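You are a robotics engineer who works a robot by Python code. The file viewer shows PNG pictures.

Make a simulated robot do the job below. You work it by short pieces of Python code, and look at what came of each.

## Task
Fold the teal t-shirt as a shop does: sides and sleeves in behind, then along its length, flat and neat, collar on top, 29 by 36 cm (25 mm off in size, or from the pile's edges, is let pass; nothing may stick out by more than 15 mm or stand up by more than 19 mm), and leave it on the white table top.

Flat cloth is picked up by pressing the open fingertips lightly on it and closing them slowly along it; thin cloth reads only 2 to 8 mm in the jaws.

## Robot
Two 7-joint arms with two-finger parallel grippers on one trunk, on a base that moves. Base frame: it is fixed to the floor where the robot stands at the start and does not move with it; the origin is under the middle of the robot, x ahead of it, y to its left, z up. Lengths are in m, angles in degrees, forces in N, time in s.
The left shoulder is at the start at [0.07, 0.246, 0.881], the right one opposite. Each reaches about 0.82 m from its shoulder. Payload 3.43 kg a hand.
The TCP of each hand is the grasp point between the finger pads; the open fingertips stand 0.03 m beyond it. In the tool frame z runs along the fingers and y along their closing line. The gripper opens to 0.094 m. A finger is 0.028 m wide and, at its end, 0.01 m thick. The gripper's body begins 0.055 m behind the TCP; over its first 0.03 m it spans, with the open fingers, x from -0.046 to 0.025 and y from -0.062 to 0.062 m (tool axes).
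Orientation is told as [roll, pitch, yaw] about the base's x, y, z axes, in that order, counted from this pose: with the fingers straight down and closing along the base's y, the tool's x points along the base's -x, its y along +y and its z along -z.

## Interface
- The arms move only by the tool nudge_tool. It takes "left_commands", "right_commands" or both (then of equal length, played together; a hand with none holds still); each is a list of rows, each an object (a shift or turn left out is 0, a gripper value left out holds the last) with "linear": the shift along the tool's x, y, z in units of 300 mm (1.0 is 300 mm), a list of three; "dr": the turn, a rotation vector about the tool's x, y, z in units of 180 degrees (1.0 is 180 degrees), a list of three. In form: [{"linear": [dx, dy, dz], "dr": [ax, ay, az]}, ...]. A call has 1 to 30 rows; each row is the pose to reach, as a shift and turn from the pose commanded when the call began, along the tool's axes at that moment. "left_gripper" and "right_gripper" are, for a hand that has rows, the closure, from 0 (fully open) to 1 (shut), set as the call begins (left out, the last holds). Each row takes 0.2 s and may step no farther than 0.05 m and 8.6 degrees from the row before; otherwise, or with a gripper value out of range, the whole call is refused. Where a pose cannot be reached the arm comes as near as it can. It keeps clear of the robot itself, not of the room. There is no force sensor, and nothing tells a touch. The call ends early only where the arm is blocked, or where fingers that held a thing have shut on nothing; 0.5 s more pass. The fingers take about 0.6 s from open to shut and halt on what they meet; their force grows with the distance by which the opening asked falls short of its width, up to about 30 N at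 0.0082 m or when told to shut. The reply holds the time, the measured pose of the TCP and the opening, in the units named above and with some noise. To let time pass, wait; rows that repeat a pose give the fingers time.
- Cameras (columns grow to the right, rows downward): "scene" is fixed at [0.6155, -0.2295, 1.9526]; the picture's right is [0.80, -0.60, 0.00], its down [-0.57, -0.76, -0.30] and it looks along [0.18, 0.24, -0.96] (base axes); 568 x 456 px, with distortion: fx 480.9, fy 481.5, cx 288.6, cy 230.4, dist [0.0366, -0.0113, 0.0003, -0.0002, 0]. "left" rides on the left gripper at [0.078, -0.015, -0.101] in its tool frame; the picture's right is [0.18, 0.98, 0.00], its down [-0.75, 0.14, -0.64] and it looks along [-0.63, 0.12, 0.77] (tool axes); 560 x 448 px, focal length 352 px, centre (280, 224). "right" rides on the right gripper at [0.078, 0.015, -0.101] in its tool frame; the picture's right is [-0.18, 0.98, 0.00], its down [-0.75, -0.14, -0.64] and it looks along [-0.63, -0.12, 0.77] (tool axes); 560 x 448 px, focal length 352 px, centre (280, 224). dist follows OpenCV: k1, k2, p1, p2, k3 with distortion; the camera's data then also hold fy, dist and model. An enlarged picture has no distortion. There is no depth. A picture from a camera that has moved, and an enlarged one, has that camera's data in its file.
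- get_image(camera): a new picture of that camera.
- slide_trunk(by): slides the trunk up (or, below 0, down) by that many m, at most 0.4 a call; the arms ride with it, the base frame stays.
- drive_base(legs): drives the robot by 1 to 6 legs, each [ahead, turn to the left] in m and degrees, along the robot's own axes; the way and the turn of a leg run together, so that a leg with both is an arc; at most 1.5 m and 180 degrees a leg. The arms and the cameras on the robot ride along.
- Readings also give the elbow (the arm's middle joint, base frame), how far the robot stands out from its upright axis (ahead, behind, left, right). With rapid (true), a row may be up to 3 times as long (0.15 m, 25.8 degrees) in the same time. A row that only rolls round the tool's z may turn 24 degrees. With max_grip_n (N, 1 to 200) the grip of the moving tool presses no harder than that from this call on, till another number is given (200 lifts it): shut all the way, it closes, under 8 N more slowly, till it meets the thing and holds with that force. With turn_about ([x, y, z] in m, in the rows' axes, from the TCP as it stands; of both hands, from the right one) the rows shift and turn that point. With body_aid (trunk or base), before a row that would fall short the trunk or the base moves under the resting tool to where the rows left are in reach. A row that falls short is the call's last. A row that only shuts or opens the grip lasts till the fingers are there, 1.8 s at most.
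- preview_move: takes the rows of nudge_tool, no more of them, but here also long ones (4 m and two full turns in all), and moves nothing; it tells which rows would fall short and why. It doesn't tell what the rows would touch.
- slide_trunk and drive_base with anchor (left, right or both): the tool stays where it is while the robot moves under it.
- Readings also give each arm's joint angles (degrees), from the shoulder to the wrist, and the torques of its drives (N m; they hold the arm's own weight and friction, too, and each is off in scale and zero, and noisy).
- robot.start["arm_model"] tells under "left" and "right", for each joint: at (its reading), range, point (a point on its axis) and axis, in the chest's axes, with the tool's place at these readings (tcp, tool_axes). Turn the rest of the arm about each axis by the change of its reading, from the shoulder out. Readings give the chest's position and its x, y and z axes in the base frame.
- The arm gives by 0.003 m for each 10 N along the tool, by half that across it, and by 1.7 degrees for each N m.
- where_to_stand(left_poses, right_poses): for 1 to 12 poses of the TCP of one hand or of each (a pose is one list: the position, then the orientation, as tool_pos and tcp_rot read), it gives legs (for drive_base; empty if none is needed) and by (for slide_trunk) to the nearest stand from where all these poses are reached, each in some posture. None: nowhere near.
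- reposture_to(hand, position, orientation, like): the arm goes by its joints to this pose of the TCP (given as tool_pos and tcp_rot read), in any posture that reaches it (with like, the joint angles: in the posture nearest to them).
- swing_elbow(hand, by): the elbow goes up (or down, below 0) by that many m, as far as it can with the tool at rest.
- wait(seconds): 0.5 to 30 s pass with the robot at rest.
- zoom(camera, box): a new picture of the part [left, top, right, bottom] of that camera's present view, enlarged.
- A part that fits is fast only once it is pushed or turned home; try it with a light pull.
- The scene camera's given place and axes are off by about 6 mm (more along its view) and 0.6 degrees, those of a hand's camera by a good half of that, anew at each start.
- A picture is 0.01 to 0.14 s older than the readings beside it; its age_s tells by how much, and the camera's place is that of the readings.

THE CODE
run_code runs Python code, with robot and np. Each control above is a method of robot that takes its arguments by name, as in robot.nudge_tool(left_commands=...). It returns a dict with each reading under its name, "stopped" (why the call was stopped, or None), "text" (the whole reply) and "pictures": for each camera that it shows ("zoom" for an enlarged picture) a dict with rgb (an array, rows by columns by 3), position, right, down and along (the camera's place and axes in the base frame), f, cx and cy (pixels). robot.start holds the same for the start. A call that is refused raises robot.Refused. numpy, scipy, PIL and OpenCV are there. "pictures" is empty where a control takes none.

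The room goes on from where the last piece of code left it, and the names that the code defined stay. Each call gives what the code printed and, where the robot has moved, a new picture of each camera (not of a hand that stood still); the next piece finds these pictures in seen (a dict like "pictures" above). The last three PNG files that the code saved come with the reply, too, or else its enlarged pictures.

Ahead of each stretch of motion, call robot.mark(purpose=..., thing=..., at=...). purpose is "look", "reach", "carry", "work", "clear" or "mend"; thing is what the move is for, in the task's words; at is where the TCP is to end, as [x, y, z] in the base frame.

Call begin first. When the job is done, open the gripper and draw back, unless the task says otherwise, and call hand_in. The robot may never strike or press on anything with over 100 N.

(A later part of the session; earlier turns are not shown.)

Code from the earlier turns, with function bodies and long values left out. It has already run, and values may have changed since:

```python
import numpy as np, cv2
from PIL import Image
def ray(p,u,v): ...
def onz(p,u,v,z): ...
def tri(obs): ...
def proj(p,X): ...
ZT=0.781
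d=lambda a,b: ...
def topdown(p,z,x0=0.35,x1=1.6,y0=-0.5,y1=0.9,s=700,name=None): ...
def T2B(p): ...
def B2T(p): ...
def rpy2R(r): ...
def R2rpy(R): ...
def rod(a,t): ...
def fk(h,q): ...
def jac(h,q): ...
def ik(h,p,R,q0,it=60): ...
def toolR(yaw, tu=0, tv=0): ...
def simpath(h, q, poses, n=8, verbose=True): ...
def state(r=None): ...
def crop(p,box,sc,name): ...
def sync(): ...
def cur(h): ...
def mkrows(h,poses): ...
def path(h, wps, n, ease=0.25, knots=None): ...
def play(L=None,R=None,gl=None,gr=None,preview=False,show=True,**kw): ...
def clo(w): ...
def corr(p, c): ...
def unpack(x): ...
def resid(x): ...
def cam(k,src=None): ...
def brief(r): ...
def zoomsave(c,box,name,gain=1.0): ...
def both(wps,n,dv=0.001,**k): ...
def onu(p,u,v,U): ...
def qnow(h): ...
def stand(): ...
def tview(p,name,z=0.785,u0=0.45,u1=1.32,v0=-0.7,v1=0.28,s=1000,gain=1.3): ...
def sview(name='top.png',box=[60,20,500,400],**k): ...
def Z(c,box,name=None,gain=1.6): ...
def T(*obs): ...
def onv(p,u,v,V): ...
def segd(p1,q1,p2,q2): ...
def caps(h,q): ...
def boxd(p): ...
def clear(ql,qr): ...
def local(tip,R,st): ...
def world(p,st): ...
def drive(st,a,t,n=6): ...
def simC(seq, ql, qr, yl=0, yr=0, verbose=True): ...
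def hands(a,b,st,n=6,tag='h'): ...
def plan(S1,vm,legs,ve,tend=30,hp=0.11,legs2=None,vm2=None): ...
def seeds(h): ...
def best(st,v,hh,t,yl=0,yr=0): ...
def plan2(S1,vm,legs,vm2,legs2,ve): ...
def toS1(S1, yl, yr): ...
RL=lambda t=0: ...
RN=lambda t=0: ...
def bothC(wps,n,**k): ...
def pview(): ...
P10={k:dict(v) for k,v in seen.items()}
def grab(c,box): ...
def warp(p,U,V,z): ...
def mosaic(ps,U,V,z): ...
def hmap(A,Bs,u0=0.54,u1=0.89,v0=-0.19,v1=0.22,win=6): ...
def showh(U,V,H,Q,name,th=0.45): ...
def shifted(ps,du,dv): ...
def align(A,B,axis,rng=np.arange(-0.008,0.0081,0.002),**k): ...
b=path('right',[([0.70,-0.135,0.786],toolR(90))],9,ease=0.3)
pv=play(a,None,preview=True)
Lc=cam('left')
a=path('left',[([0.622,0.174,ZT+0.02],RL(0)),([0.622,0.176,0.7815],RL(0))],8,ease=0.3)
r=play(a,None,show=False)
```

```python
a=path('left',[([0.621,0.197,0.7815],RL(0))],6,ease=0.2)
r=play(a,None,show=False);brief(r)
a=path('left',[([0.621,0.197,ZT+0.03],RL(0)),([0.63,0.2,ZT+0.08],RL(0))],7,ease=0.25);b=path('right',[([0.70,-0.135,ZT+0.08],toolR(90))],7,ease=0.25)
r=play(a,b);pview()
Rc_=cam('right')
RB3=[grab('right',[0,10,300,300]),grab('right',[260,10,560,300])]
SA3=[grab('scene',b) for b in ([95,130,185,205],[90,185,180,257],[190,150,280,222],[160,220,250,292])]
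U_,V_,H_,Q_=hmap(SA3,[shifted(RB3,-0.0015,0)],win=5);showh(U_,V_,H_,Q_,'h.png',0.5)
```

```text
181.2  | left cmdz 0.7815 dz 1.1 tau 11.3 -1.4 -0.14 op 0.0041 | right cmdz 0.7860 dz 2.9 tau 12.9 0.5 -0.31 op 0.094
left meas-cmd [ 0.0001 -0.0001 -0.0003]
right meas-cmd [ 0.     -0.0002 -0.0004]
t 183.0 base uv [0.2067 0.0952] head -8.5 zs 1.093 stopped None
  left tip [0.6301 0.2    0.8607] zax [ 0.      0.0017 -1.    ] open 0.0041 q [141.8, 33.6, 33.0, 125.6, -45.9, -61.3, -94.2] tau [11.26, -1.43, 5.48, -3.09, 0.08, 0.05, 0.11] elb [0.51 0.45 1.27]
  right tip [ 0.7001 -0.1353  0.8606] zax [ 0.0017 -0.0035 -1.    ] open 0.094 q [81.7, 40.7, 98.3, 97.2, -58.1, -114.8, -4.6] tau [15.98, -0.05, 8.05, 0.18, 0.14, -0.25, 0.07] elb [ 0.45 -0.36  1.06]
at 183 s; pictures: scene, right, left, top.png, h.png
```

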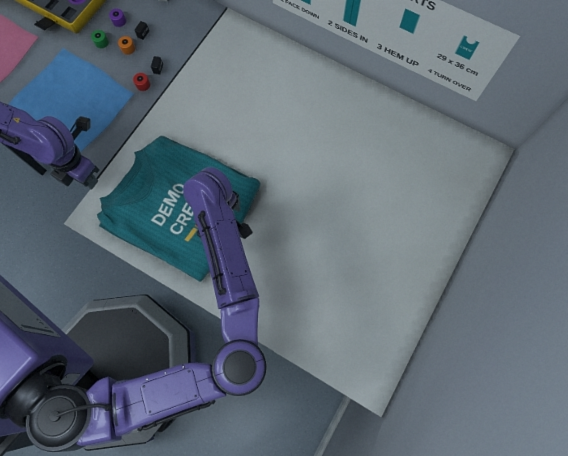

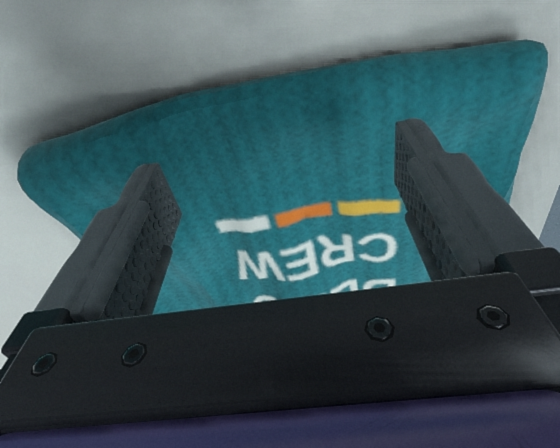

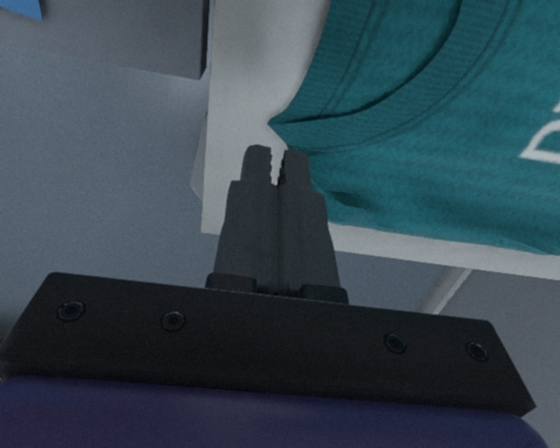

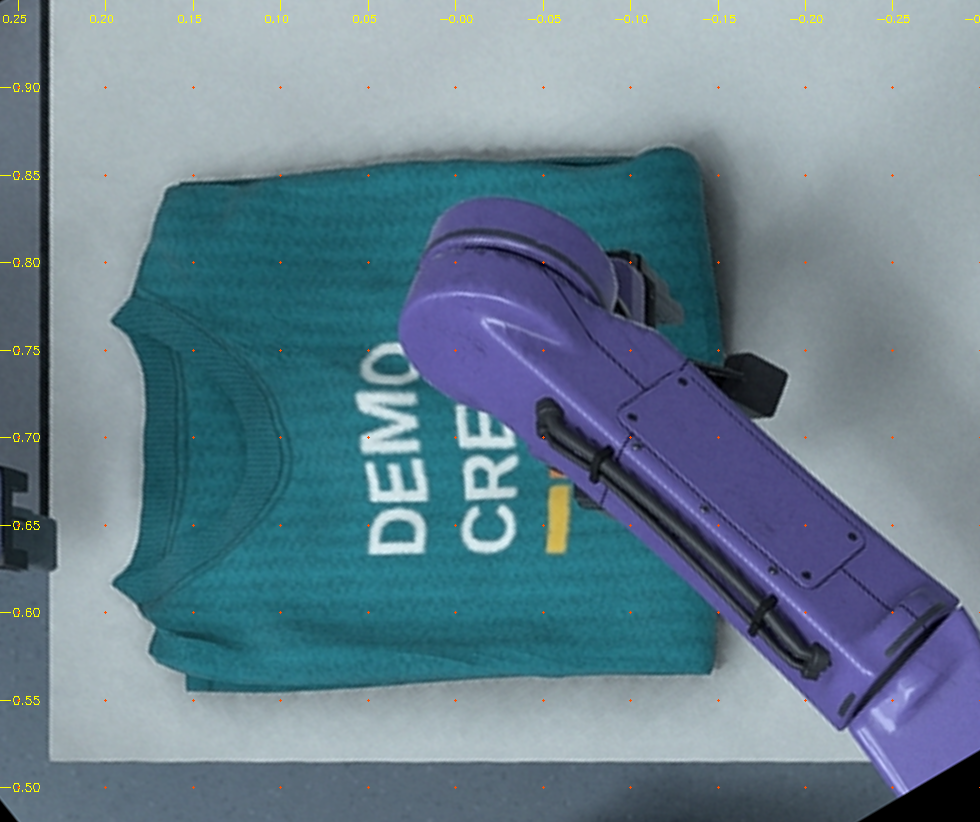

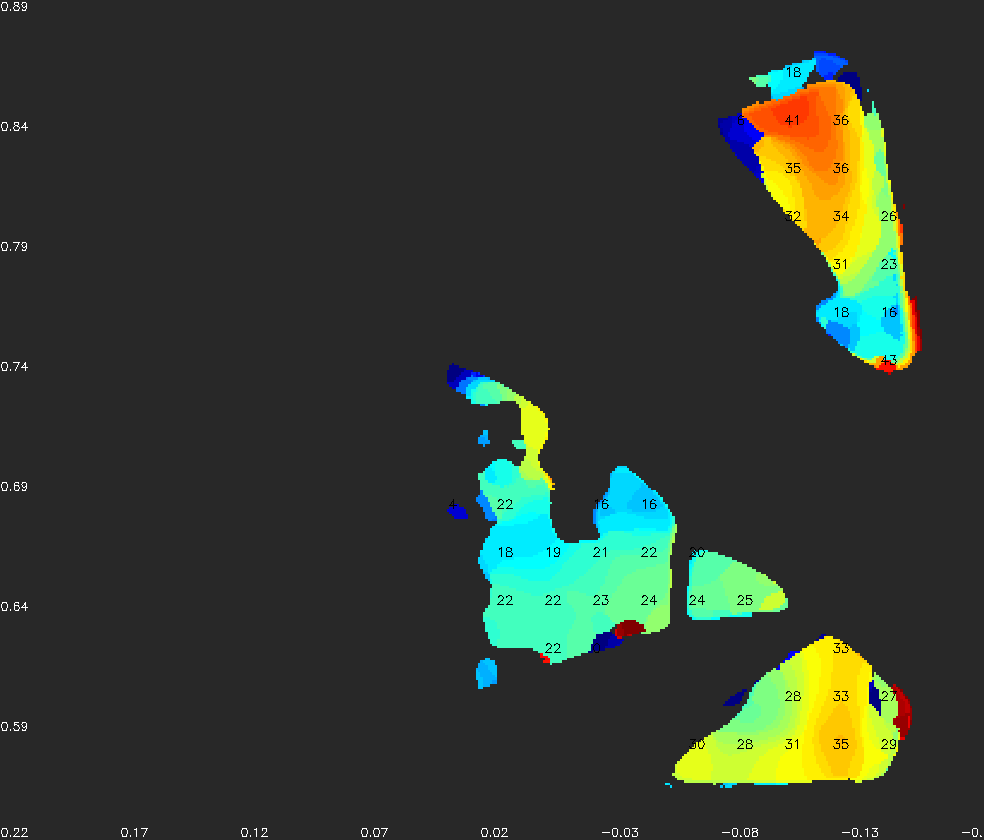

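```python
robot.mark(purpose='work',thing='teal t-shirt: press the far corner of the fold flat',at=list(T2B([0.822,-0.11,ZT+0.038])))
b=path('right',[([0.80,-0.112,ZT+0.07],toolR(90)),([0.826,-0.11,ZT+0.045],toolR(90)),([0.822,-0.11,0.787],toolR(90))],15,ease=0.25,knots=np.array([0,0.45,0.65,1]))
pv=play(None,b,preview=True)
if 'every row' in pv['text']:
    r=play(None,b+[b[-1]]*4,gr=clo(0.032),show=False);brief(r)
    zoomsave('right',[60,0,500,300],'b.png',1.6)
    r=play(None,path('right',[([0.815,-0.11,ZT+0.05],toolR(90)),([0.77,-0.11,ZT+0.11],toolR(90))],8),gr=None)
    pview()
    RB4=[grab('right',[0,10,300,300]),grab('right',[260,10,560,300])]
    SA4=[grab('scene',b) for b in ([95,130,185,205],[90,185,180,257],[180,140,270,212],[160,220,250,292])]
    U_,V_,H_,Q_=hmap(SA4,[shifted(RB4,-0.0015,0)],win=5);showh(U_,V_,H_,Q_,'h.png',0.5)
```

```text
every row is in reach
186.9  | left cmdz 0.8610 dz 0.0 tau 11.7 -3.4 0.14 op 0.0041 | right cmdz 0.7870 dz 2.8 tau 15.1 1.1 -0.26 op 0.0316
right meas-cmd [-0.     -0.0002 -0.0003]
t 189.0 base uv [0.2067 0.0952] head -8.5 zs 1.093 stopped None
  left tip [0.6296 0.2    0.8609] zax [ 0.0017  0.     -1.    ] open 0.0041 q [141.8, 33.6, 33.0, 125.7, -45.9, -61.3, -94.1] tau [11.26, -2.44, 5.19, -3.07, -0.02, 0.16, 0.06] elb [0.51 0.45 1.27]
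  right tip [ 0.77   -0.1103  0.8907] zax [ 0.0017 -0.0035 -1.    ] open 0.0316 q [85.6, 26.3, 99.5, 75.5, -55.8, -118.7, -9.7] tau [18.6, 0.8, 7.64, 0.39, 0.1, -0.25, 0.09] elb [ 0.5  -0.3   1.08]
at 189 s; pictures: scene, right, b.png, top.png, h.png
```

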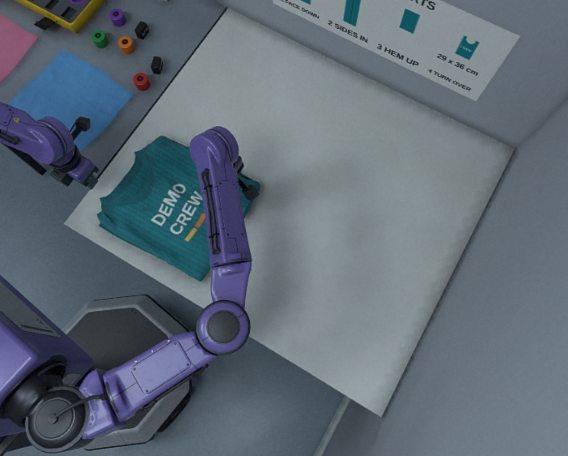

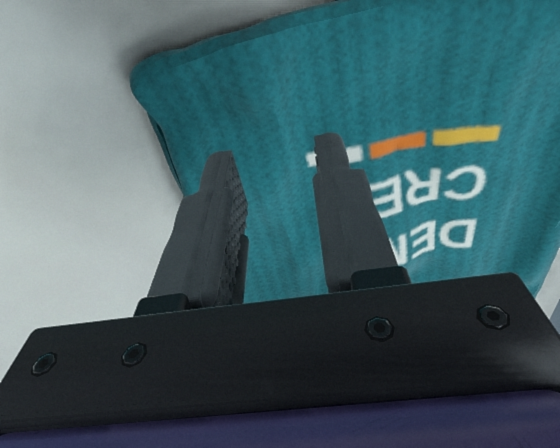

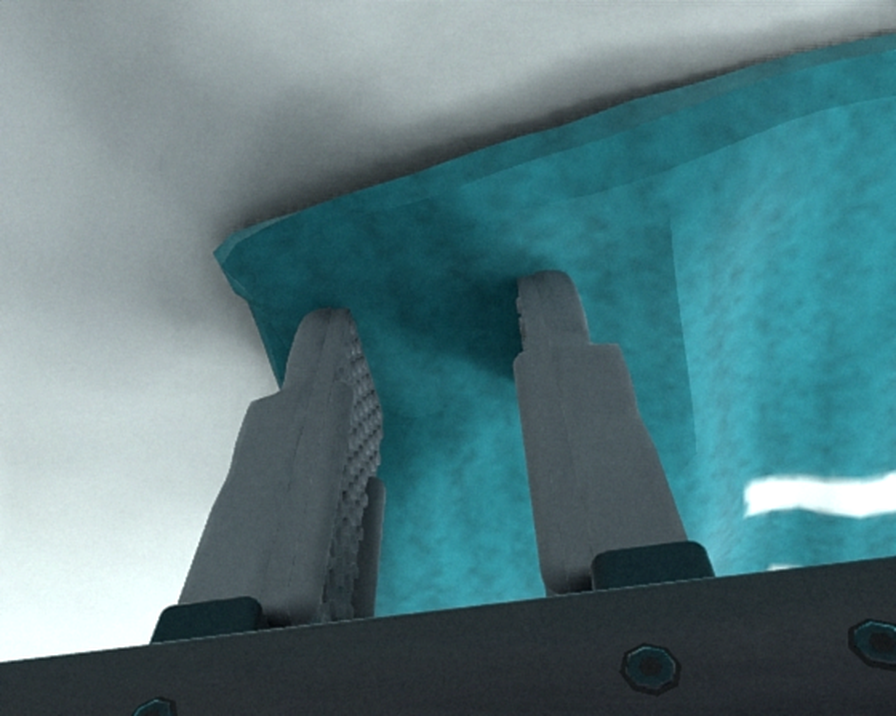

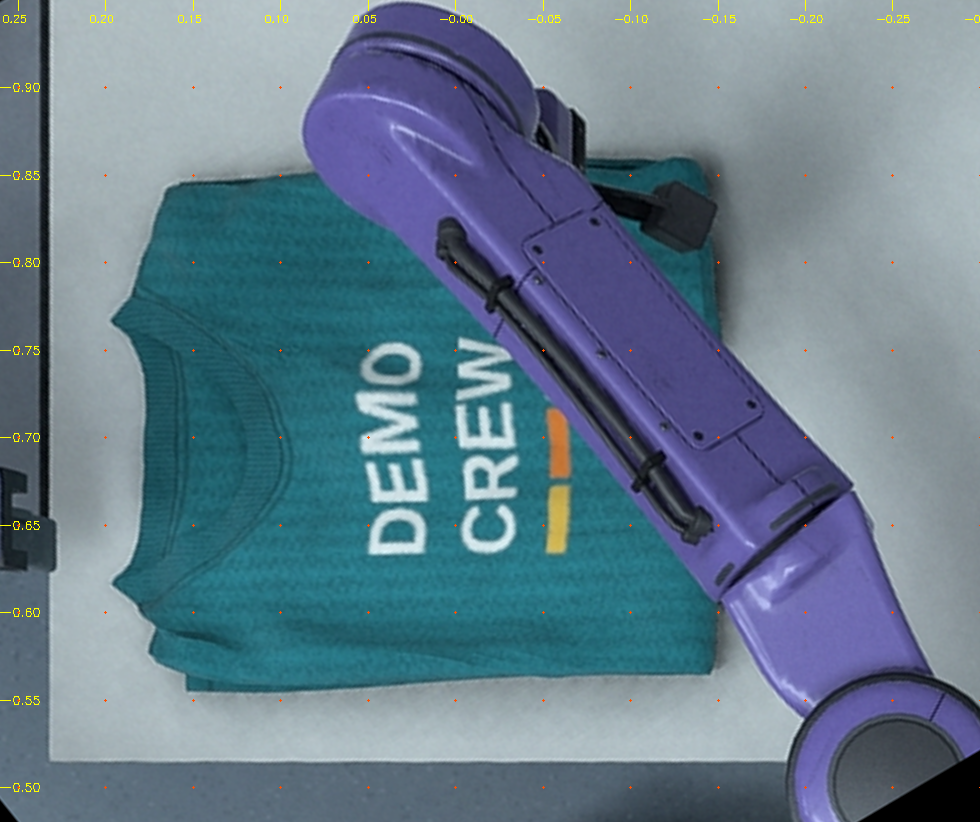

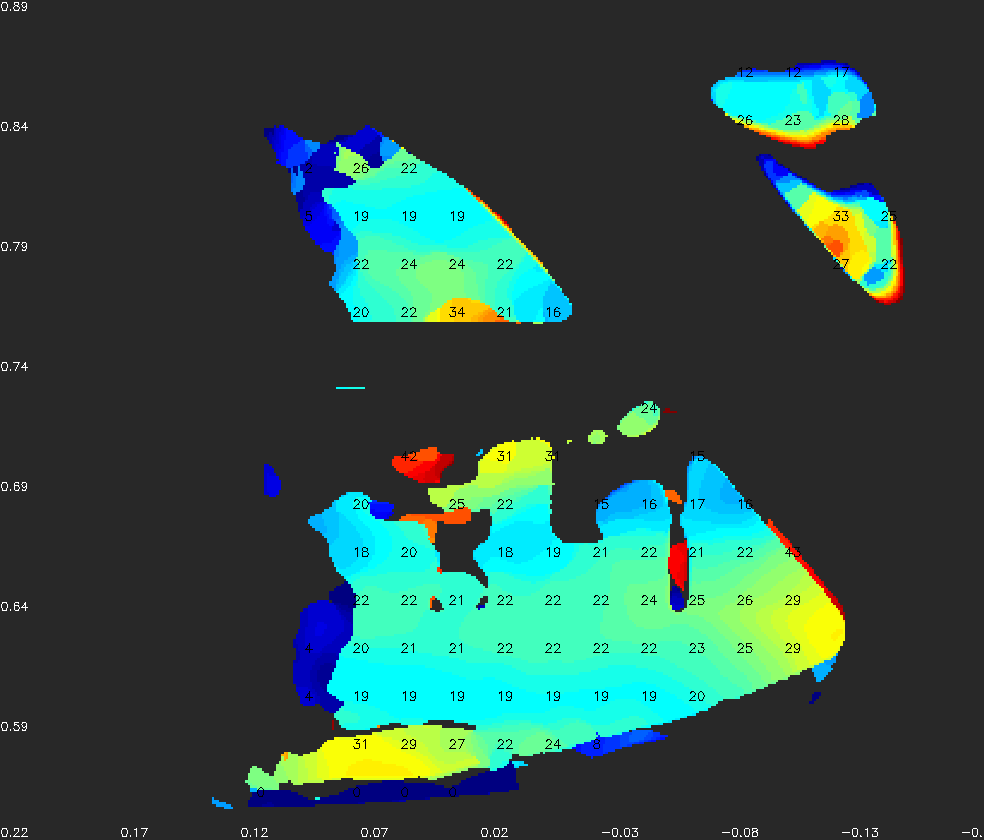

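```python
robot.mark(purpose='work',thing='teal t-shirt: press the near corner of the fold flat',at=list(T2B([0.603,-0.125,ZT+0.038])))
s0=stand()
simpath('right',qnow('right'),[([0.60,-0.125,ZT+0.05],toolR(90),s0),([0.60,-0.125,ZT+0.006],toolR(90),s0),([0.66,-0.25,ZT+0.17],toolR(90,0,0),s0)])
b=path('right',[([0.64,-0.122,ZT+0.075],toolR(90)),([0.599,-0.125,ZT+0.042],toolR(90)),([0.602,-0.125,0.787],toolR(90))],16,ease=0.25,knots=np.array([0,0.45,0.68,1]))
pv=play(None,b,preview=True)
if 'every row' in pv['text']:
    r=play(None,b+[b[-1]]*4,show=False);brief(r)
    robot.mark(purpose='clear',thing='teal t-shirt',at=list(T2B([0.67,-0.27,ZT+0.2])))
    r=play(None,path('right',[([0.605,-0.13,ZT+0.06],toolR(90)),([0.67,-0.27,ZT+0.17],toolR(90))],12),gr=0)
    pview()
    RB5=[grab('right',[150,60,450,330])]
    SA5=[grab('scene',b) for b in ([95,130,185,205],[90,185,180,257],[180,140,270,212],[160,215,250,287],[170,190,260,262])]
    U_,V_,H_,Q_=hmap(SA5,[shifted(RB5,-0.0015,0)],win=5);showh(U_,V_,H_,Q_,'h.png',0.5)
```

```text
right [ 0.6  -0.12  0.83] err 0.000/0.000 [  78.   52.   96.  121.  -63. -110.    5.] elbow [ 0.4  -0.4   1.05] vmin -0.40
right [ 0.6  -0.12  0.79] err 0.000/0.000 [  72.   52.   94.  119.  -71. -105.    2.] elbow [ 0.4  -0.4   1.03] vmin -0.40
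right [ 0.66 -0.25  0.95] err 0.000/0.000 [  91.   59.  101.  103.  -42. -127.   -9.] elbow [ 0.38 -0.42  1.1 ] vmin -0.42
every row is in reach
193.0  | left cmdz 0.8610 dz 0.0 tau 11.5 -3.4 0.08 op 0.0041 | right cmdz 0.7870 dz 2.1 tau 10.9 0.5 0.00 op 0.0316
right meas-cmd [-0.0006 -0.0003  0.0002]
t 195.9 base uv [0.2067 0.0952] head -8.5 zs 1.0929 stopped None
  left tip [0.6296 0.1999 0.861 ] zax [ 0.0017  0.     -1.    ] open 0.0041 q [141.9, 33.6, 33.0, 125.8, -45.9, -61.3, -94.1] tau [10.92, -1.97, 5.32, -3.35, 0.02, 0.12, 0.04] elb [0.51 0.45 1.27]
  right tip [ 0.6694 -0.2703  0.9512] zax [ 0.  0. -1.] open 0.094 q [90.3, 59.7, 102.1, 99.9, -42.1, -127.9, -12.4] tau [14.49, 0.42, 8.09, -0.73, -0.03, -0.21, 0.03] elb [ 0.38 -0.42  1.1 ]
at 196 s; pictures: scene, right, top.png, h.png
```

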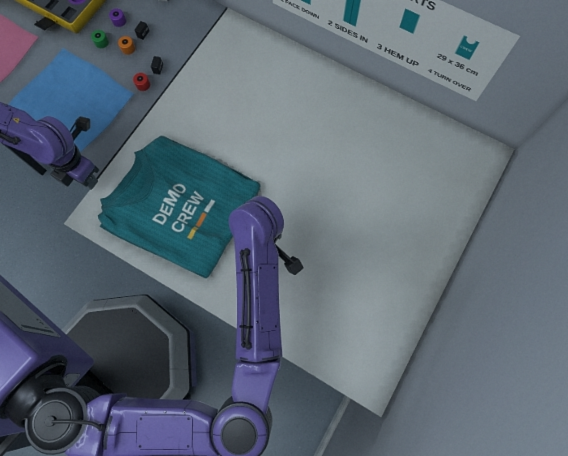

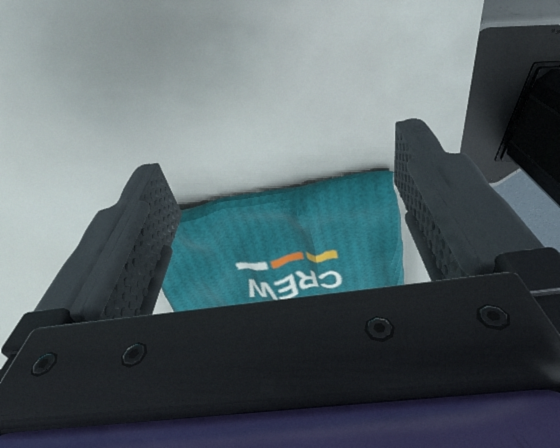

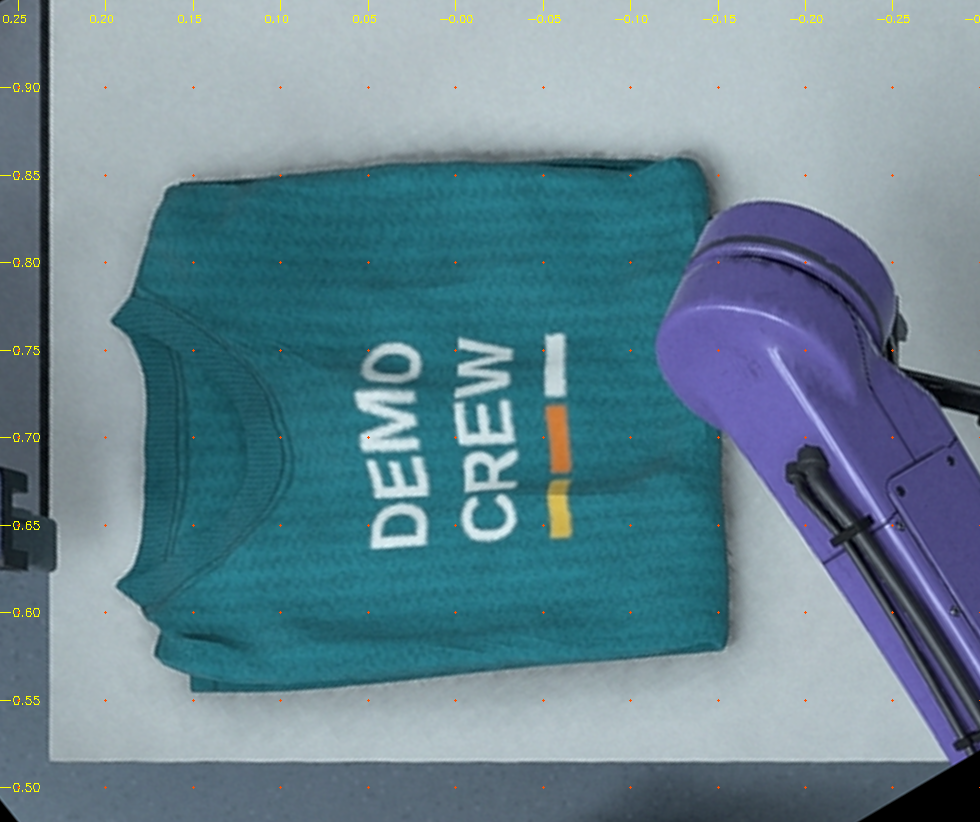

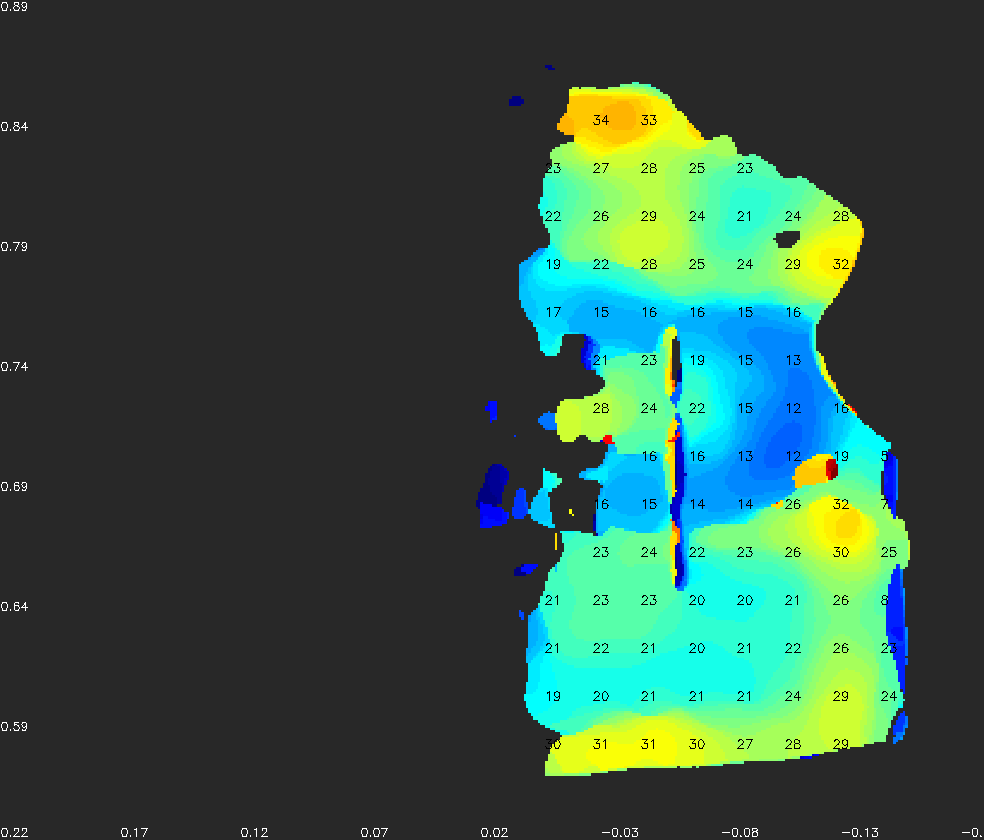

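```python
robot.mark(purpose='clear',thing='teal t-shirt',at=list(T2B([0.70,0.29,ZT+0.2])))
a=path('left',[([0.70,0.27,ZT+0.17],toolR(-90))],15);b=path('right',[([0.66,-0.35,ZT+0.19],toolR(90))],15)
pv=play(a,b,preview=True)
if 'every row' in pv['text']:
    r=play(a,b,gl=0);pview()
    SA6=[grab('scene',b) for b in ([95,130,185,205],[90,185,180,257],[180,140,270,212],[160,215,250,287],[170,190,260,262])]
    LB6=[grab('left',[150,60,450,330])]
    dL=align(SA6,LB6,(1,0),rng=np.arange(-0.006,0.0061,0.0015),u0=0.55,u1=0.87,v0=0.0,v1=0.2)
    U_,V_,H_,Q_=hmap(SA6,[shifted(LB6,dL,0),shifted(RB5,-0.0015,0)],win=5);showh(U_,V_,H_,Q_,'h.png',0.5)
    zoomsave('scene',[85,120,275,292],'c.png',1.5)
```

```text
every row is in reach
left meas-cmd [-0.0005 -0.0003  0.0002]
right meas-cmd [ 0.0003 -0.0001 -0.0005]
t 199.4 base uv [0.2067 0.0952] head -8.5 zs 1.0931 stopped None
  left tip [0.6995 0.2696 0.9512] zax [-0.     -0.0035 -1.    ] open 0.094 q [160.1, 24.6, 14.0, 112.7, -15.1, -66.5, -37.9] tau [11.55, -3.56, 3.22, -6.11, 0.1, 0.01, 0.09] elb [0.45 0.42 1.33]
  right tip [ 0.6603 -0.3501  0.9705] zax [ 0.  0. -1.] open 0.094 q [91.2, 66.1, 103.9, 94.3, -39.6, -132.7, -21.3] tau [13.48, 0.27, 7.85, -0.54, -0.05, -0.23, 0.07] elb [ 0.35 -0.43  1.1 ]
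{-0.006: np.int64(9268), -0.005: np.int64(8314), -0.003: np.int64(7890), -0.002: np.int64(10486), -0.0: np.int64(19622), 0.001: np.int64(34344), 0.003: np.int64(30793), 0.004: np.int64(17764), 0.006: np.int64(12528)}
at 199 s; pictures: scene, right, left, top.png, h.png, c.png
```

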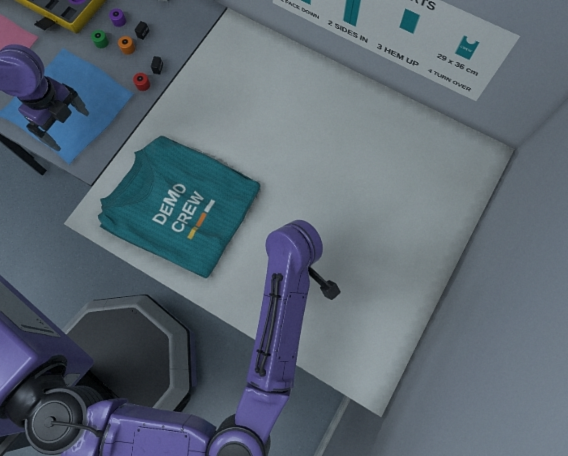

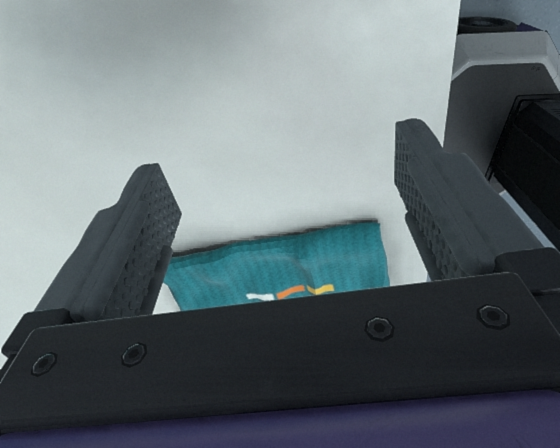

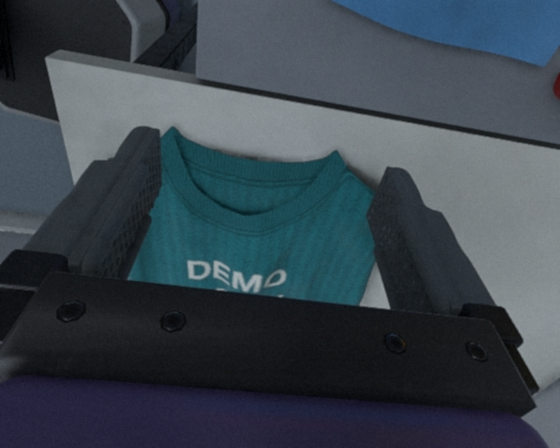

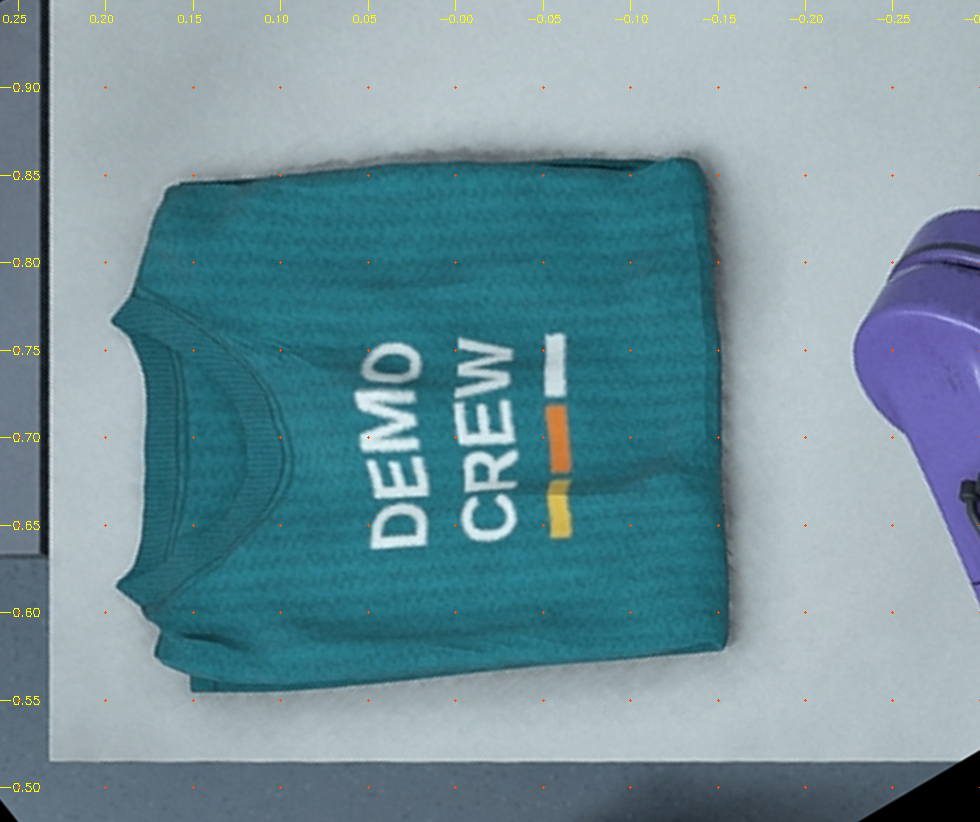

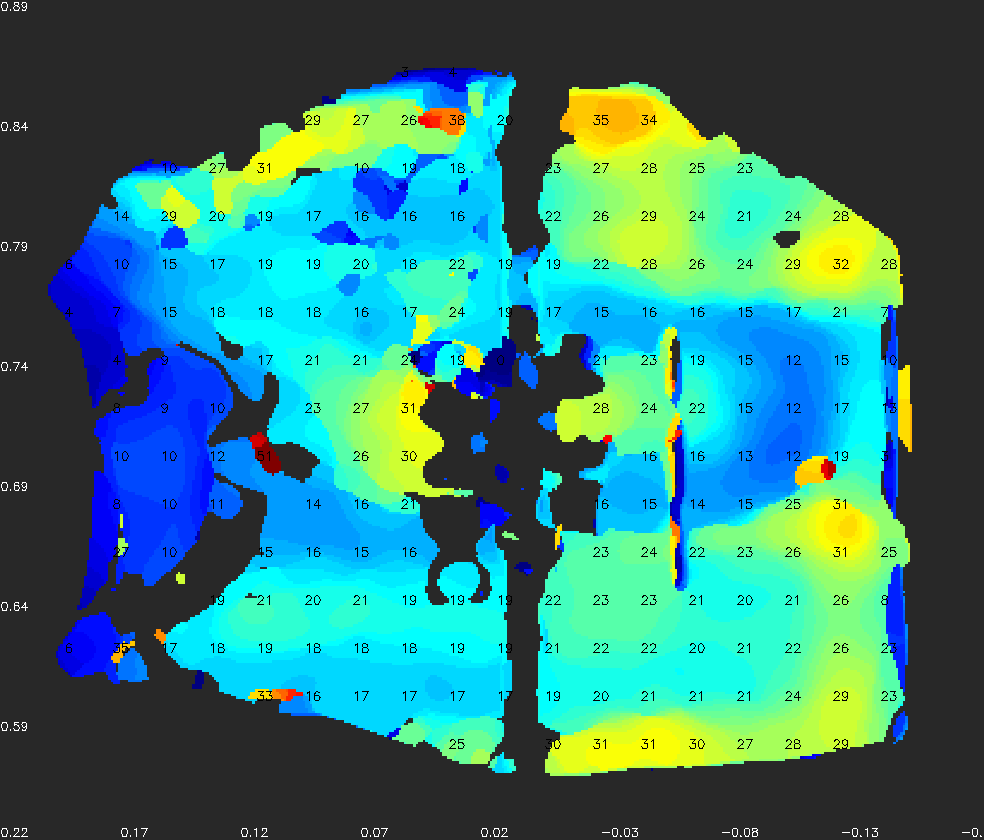

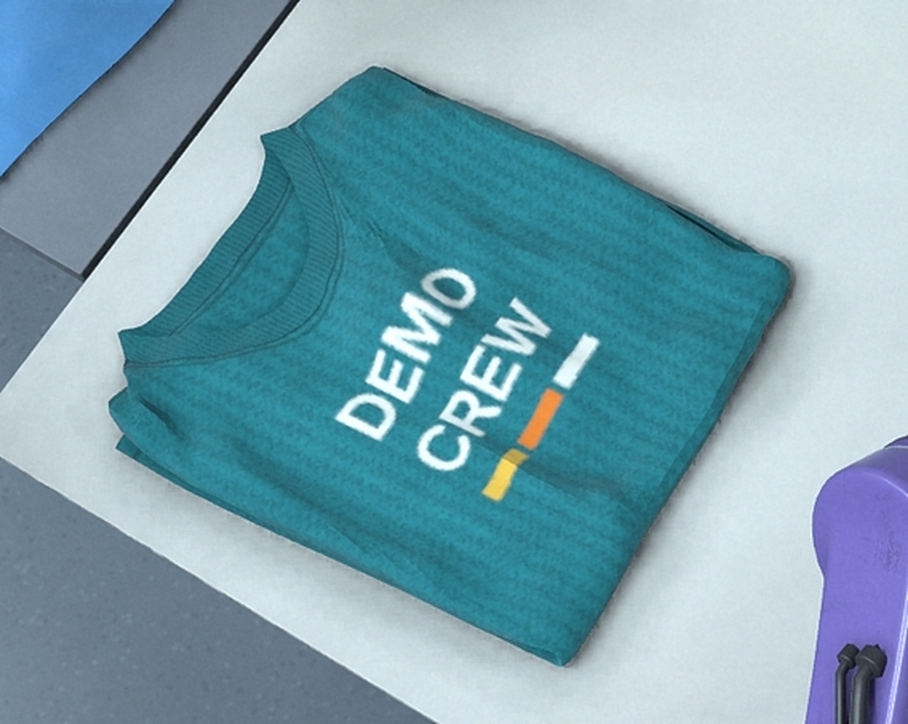

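```python
def outline():
    p=grab('scene',[85,120,275,292]);res={}
    for z in (0.787,0.795):
        raw=tview(p,None,z=z,u0=0.5,u1=0.92,v0=-0.2,v1=0.23,s=2000,gain=1.0).astype(float)
        m=((raw[...,1]-raw[...,0])>0.3*raw[...,1]).astype(np.uint8)
        cs,_=cv2.findContours(m,cv2.RETR_EXTERNAL,cv2.CHAIN_APPROX_NONE);c=max(cs,key=cv2.contourArea)
        (cx,cy),(w,h),an=cv2.minAreaRect(c);print('z',z,'rect',round(w/2000,4),round(h/2000,4),'angle',round(an,1),'fill',round(cv2.contourArea(c)/(w*h),3))
outline()
zs_=Z('scene',[88,195,138,245],'c.png',1.6)
tview(grab('scene',[85,185,150,250]),'a.png',z=0.787,u0=0.53,u1=0.65,v0=0.07,v1=0.22,s=6000);
```

```text
z 0.787 rect 0.3014 0.3518 angle 88.1 fill 0.91
z 0.795 rect 0.2994 0.3492 angle 88.1 fill 0.91
at 199 s; pictures: c.png, a.png
```

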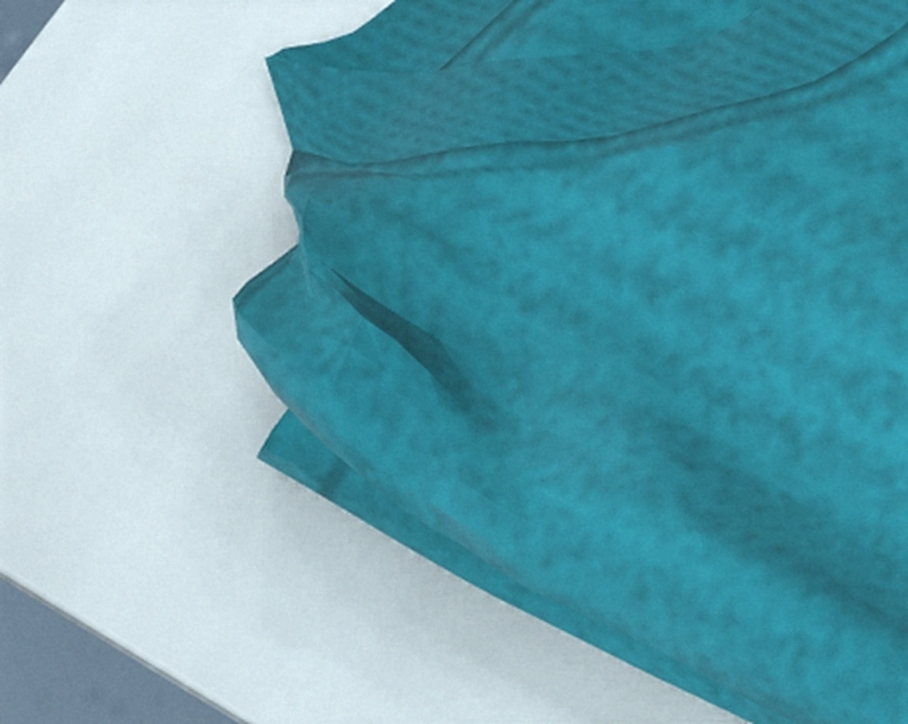

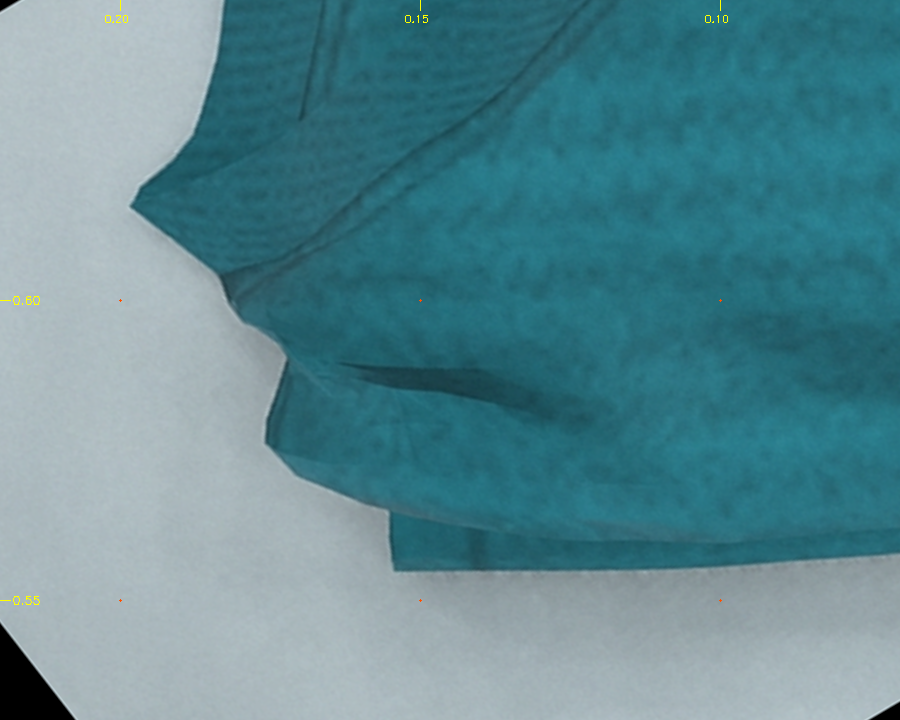

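```python
robot.mark(purpose='work',thing='teal t-shirt: press the far side edge flat',at=list(T2B([0.835,0.0,ZT+0.038])))
s0=stand();RP=toolR(0,13,0)
simpath('right',qnow('right'),[([0.838,0.0,ZT+0.10],RP,s0),([0.838,0.0,ZT+0.008],RP,s0)])
b=path('right',[([0.835,0.0,ZT+0.10],RP)],18,ease=0.2)
pv=play(None,b,preview=True)
if 'every row' in pv['text']:
    r=play(None,b,gr=clo(0.056))
    RB7=[grab('right',[0,0,300,240]),grab('right',[260,0,560,240])]
    dR=align(SA6,RB7,(0,1),rng=np.arange(-0.006,0.0061,0.0015),u0=0.74,u1=0.87,v0=-0.14,v1=0.16)
    U_,V_,H_,Q_=hmap(SA6,[shifted(RB7,0,dR)],win=5);showh(U_,V_,H_,Q_,'h.png',0.5)
```

```text
right [0.84 0.   0.88] err 0.000/0.000 [ 91.   7.  88.  60. -68. -96.  74.] elbow [ 0.53 -0.21  1.1 ] vmin -0.42
right [0.84 0.   0.79] err 0.000/0.000 [ 83.   6.  85.  57. -77. -85.  70.] elbow [ 0.53 -0.2   1.06] vmin -0.21
every row is in reach
right meas-cmd [0.0002 0.0001 0.0002]
t 203.5 base uv [0.2067 0.0952] head -8.5 zs 1.0935 stopped None
  left tip [0.7    0.2701 0.9512] zax [-0.     -0.0035 -1.    ] open 0.094 q [160.0, 24.6, 14.0, 112.6, -15.2, -66.4, -37.9] tau [10.87, -2.68, 3.6, -5.97, 0.06, 0.07, 0.05] elb [0.45 0.42 1.33]
  right tip [0.8352 0.0001 0.8812] zax [ 0.2249 -0.0021 -0.9744] open 0.056 q [90.6, 8.2, 89.4, 61.6, -69.2, -96.8, 75.2] tau [18.88, 0.81, 6.64, -0.54, -0.21, -0.02, 0.0] elb [ 0.53 -0.22  1.1 ]
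{-0.006: np.int64(11967), -0.005: np.int64(12761), -0.003: np.int64(14562), -0.002: np.int64(15439), -0.0: np.int64(15816), 0.001: np.int64(15511), 0.003: np.int64(13691), 0.004: np.int64(13314), 0.006: np.int64(13208)}
at 204 s; pictures: scene, right, h.png
```

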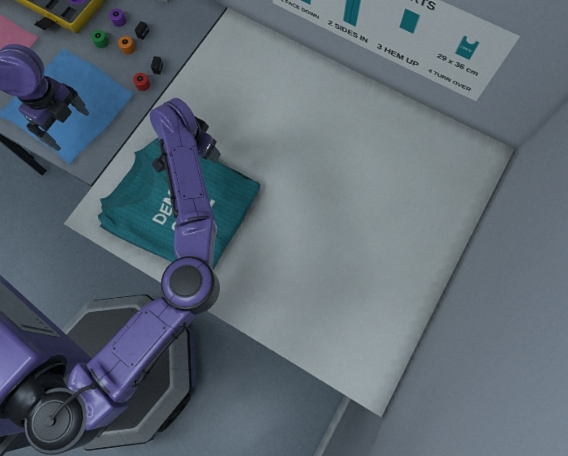

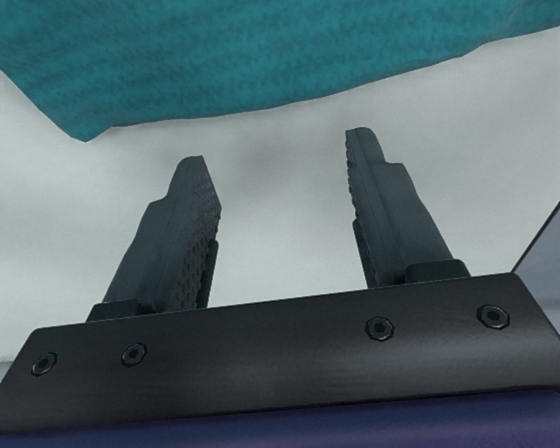

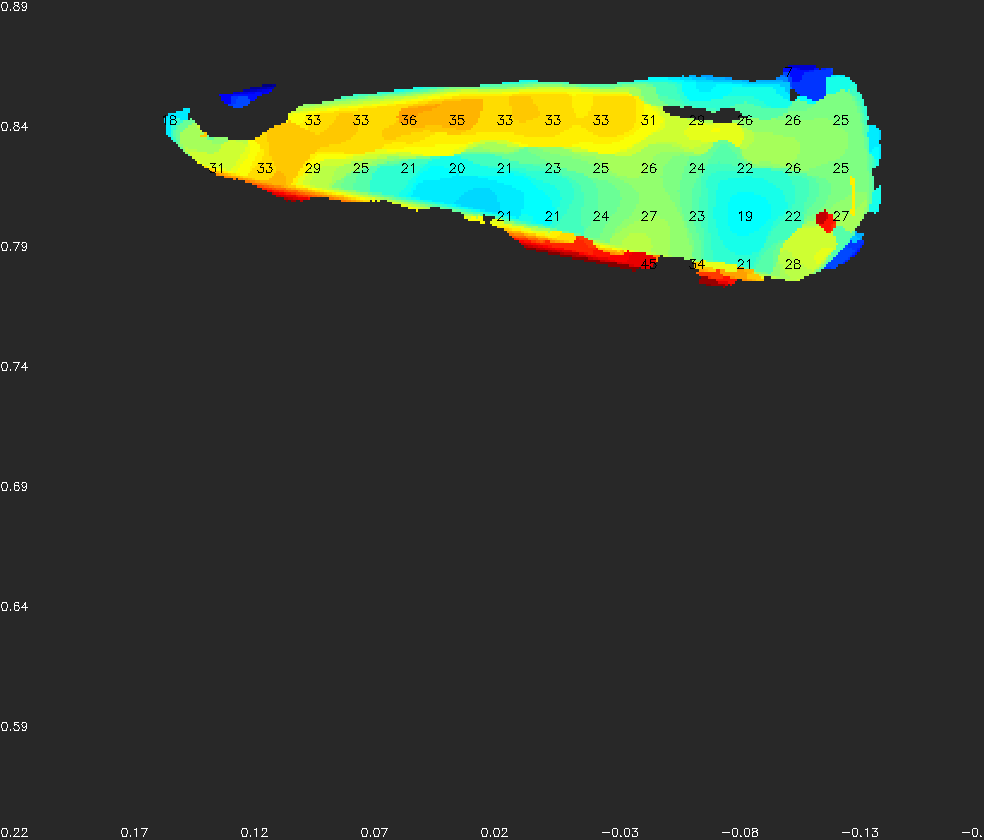

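```python
b=path('right',[([0.84,0.035,ZT+0.055],RP),([0.84,0.035,ZT+0.04],RP),([0.84,0.035,0.790],RP)],14,ease=0.25,knots=np.array([0,0.42,0.58,1]))
pv=play(None,b,preview=True)
if 'every row' in pv['text']:
    r=play(None,b+[b[-1]]*5,gr=clo(0.072),show=False);brief(r)
    robot.mark(purpose='clear',thing='teal t-shirt',at=list(T2B([0.70,-0.30,ZT+0.2])))
    r=play(None,path('right',[([0.84,0.035,ZT+0.05],RP),([0.82,0.02,ZT+0.11],RP)],8))
    RB8=[grab('right',[0,0,300,240]),grab('right',[260,0,560,240])]
```

```text
every row is in reach
207.4  | left cmdz 0.9510 dz 0.4 tau 11.1 -5.8 0.09 op 0.094 | right cmdz 0.7900 dz 2.1 tau 15.9 -0.6 -0.21 op 0.0719
right meas-cmd [ 0.0001 -0.0002 -0.    ]
t 209.5 base uv [0.2067 0.0952] head -8.5 zs 1.0923 stopped None
  left tip [0.6999 0.2702 0.9514] zax [-0.     -0.0035 -1.    ] open 0.094 q [160.1, 24.6, 14.0, 112.6, -15.0, -66.7, -37.9] tau [10.95, -3.43, 3.64, -5.64, 0.0, 0.13, 0.06] elb [0.45 0.42 1.33]
  right tip [0.8202 0.0198 0.891 ] zax [ 0.2266 -0.0021 -0.974 ] open 0.0719 q [92.4, 7.7, 88.5, 65.1, -67.5, -97.8, 79.6] tau [18.92, 0.92, 6.81, -0.55, 0.01, -0.18, 0.06] elb [ 0.53 -0.21  1.1 ]
at 209 s; pictures: scene, right, 262_zoom.png, 263_zoom.png
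```

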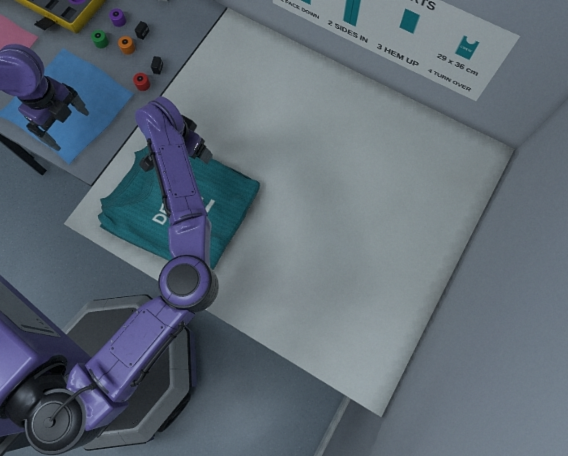

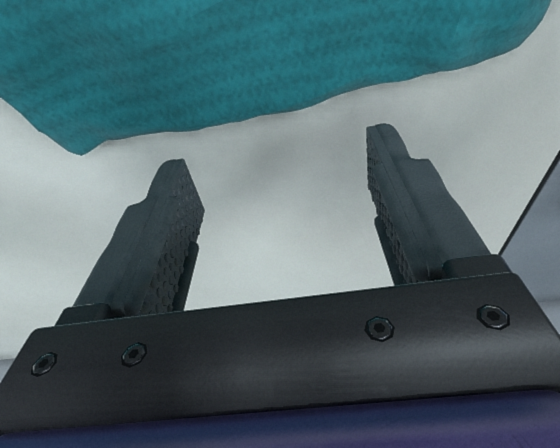

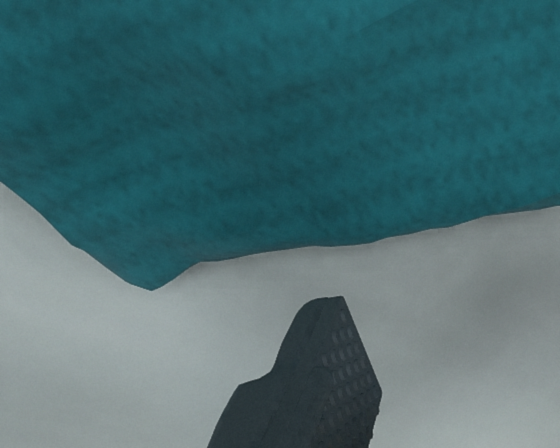

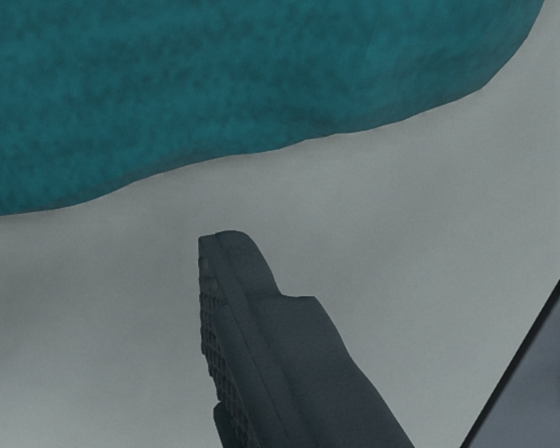

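```python
b=path('right',[([0.585,-0.02,ZT+0.17],toolR(0,-3,0))],12)
pv=play(None,b,preview=True)
if 'every row' in pv['text']:
    r=play(None,b,gr=0,show=False)
    RB9=[grab('right',[0,0,300,300]),grab('right',[260,0,560,300])];Rfull=robot.get_image(camera='right')['pictures']['right'];Image.fromarray(Rfull['rgb']).save('b.png')
    b=path('right',[([0.56,-0.34,ZT+0.2],toolR(0,0,0))],13)
    pv=play(None,b,preview=True)
    if 'every row' in pv['text']:
        r=play(None,b)
        SA9=[grab('scene',bx) for bx in ([95,130,185,205],[90,185,180,257],[180,140,270,212],[160,215,250,287],[170,190,260,262])]
        dR=align(SA9,RB9,(0,1),rng=np.arange(-0.003,0.0031,0.0015),u0=0.55,u1=0.87,v0=-0.14,v1=0.16)
        U_,V_,H_,Q_=hmap(SA9,[shifted(RB9,0,dR),RB8],win=5);showh(U_,V_,H_,Q_,'h.png',0.5)
        ok=Q_>0.7;print('height mm: median',np.median(H_[ok])*1000,'p90,p98',np.percentile(H_[ok],[90,98])*1000)
        outline();pview()
```

```text
every row is in reach
every row is in reach
right meas-cmd [-0.0004 -0.0006 -0.0006]
t 215.4 base uv [0.2067 0.0952] head -8.5 zs 1.0927 stopped None
  left tip [0.6999 0.2699 0.9514] zax [-0.     -0.0035 -1.    ] open 0.094 q [160.1, 24.6, 14.0, 112.6, -15.1, -66.6, -37.9] tau [11.11, -3.97, 3.57, -6.1, -0.02, 0.15, 0.05] elb [0.45 0.42 1.33]
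  right tip [ 0.5594 -0.3405  0.9804] zax [-0.0052  0.0017 -1.    ] open 0.094 q [113.4, 84.0, 83.8, 116.3, -31.7, -131.7, 73.1] tau [9.26, -3.35, 6.94, -1.97, 0.06, -0.29, 0.06] elb [ 0.26 -0.45  1.11]
{-0.003: np.int64(43723), -0.002: np.int64(57810), 0.0: np.int64(62977), 0.002: np.int64(55446), 0.003: np.int64(39970)}
height mm: median 23.0 p90,p98 [31. 36.]
z 0.787 rect 0.2995 0.3536 angle 87.4 fill 0.91
z 0.795 rect 0.298 0.3503 angle 87.7 fill 0.911
at 215 s; pictures: scene, right, b.png, h.png, top.png
```

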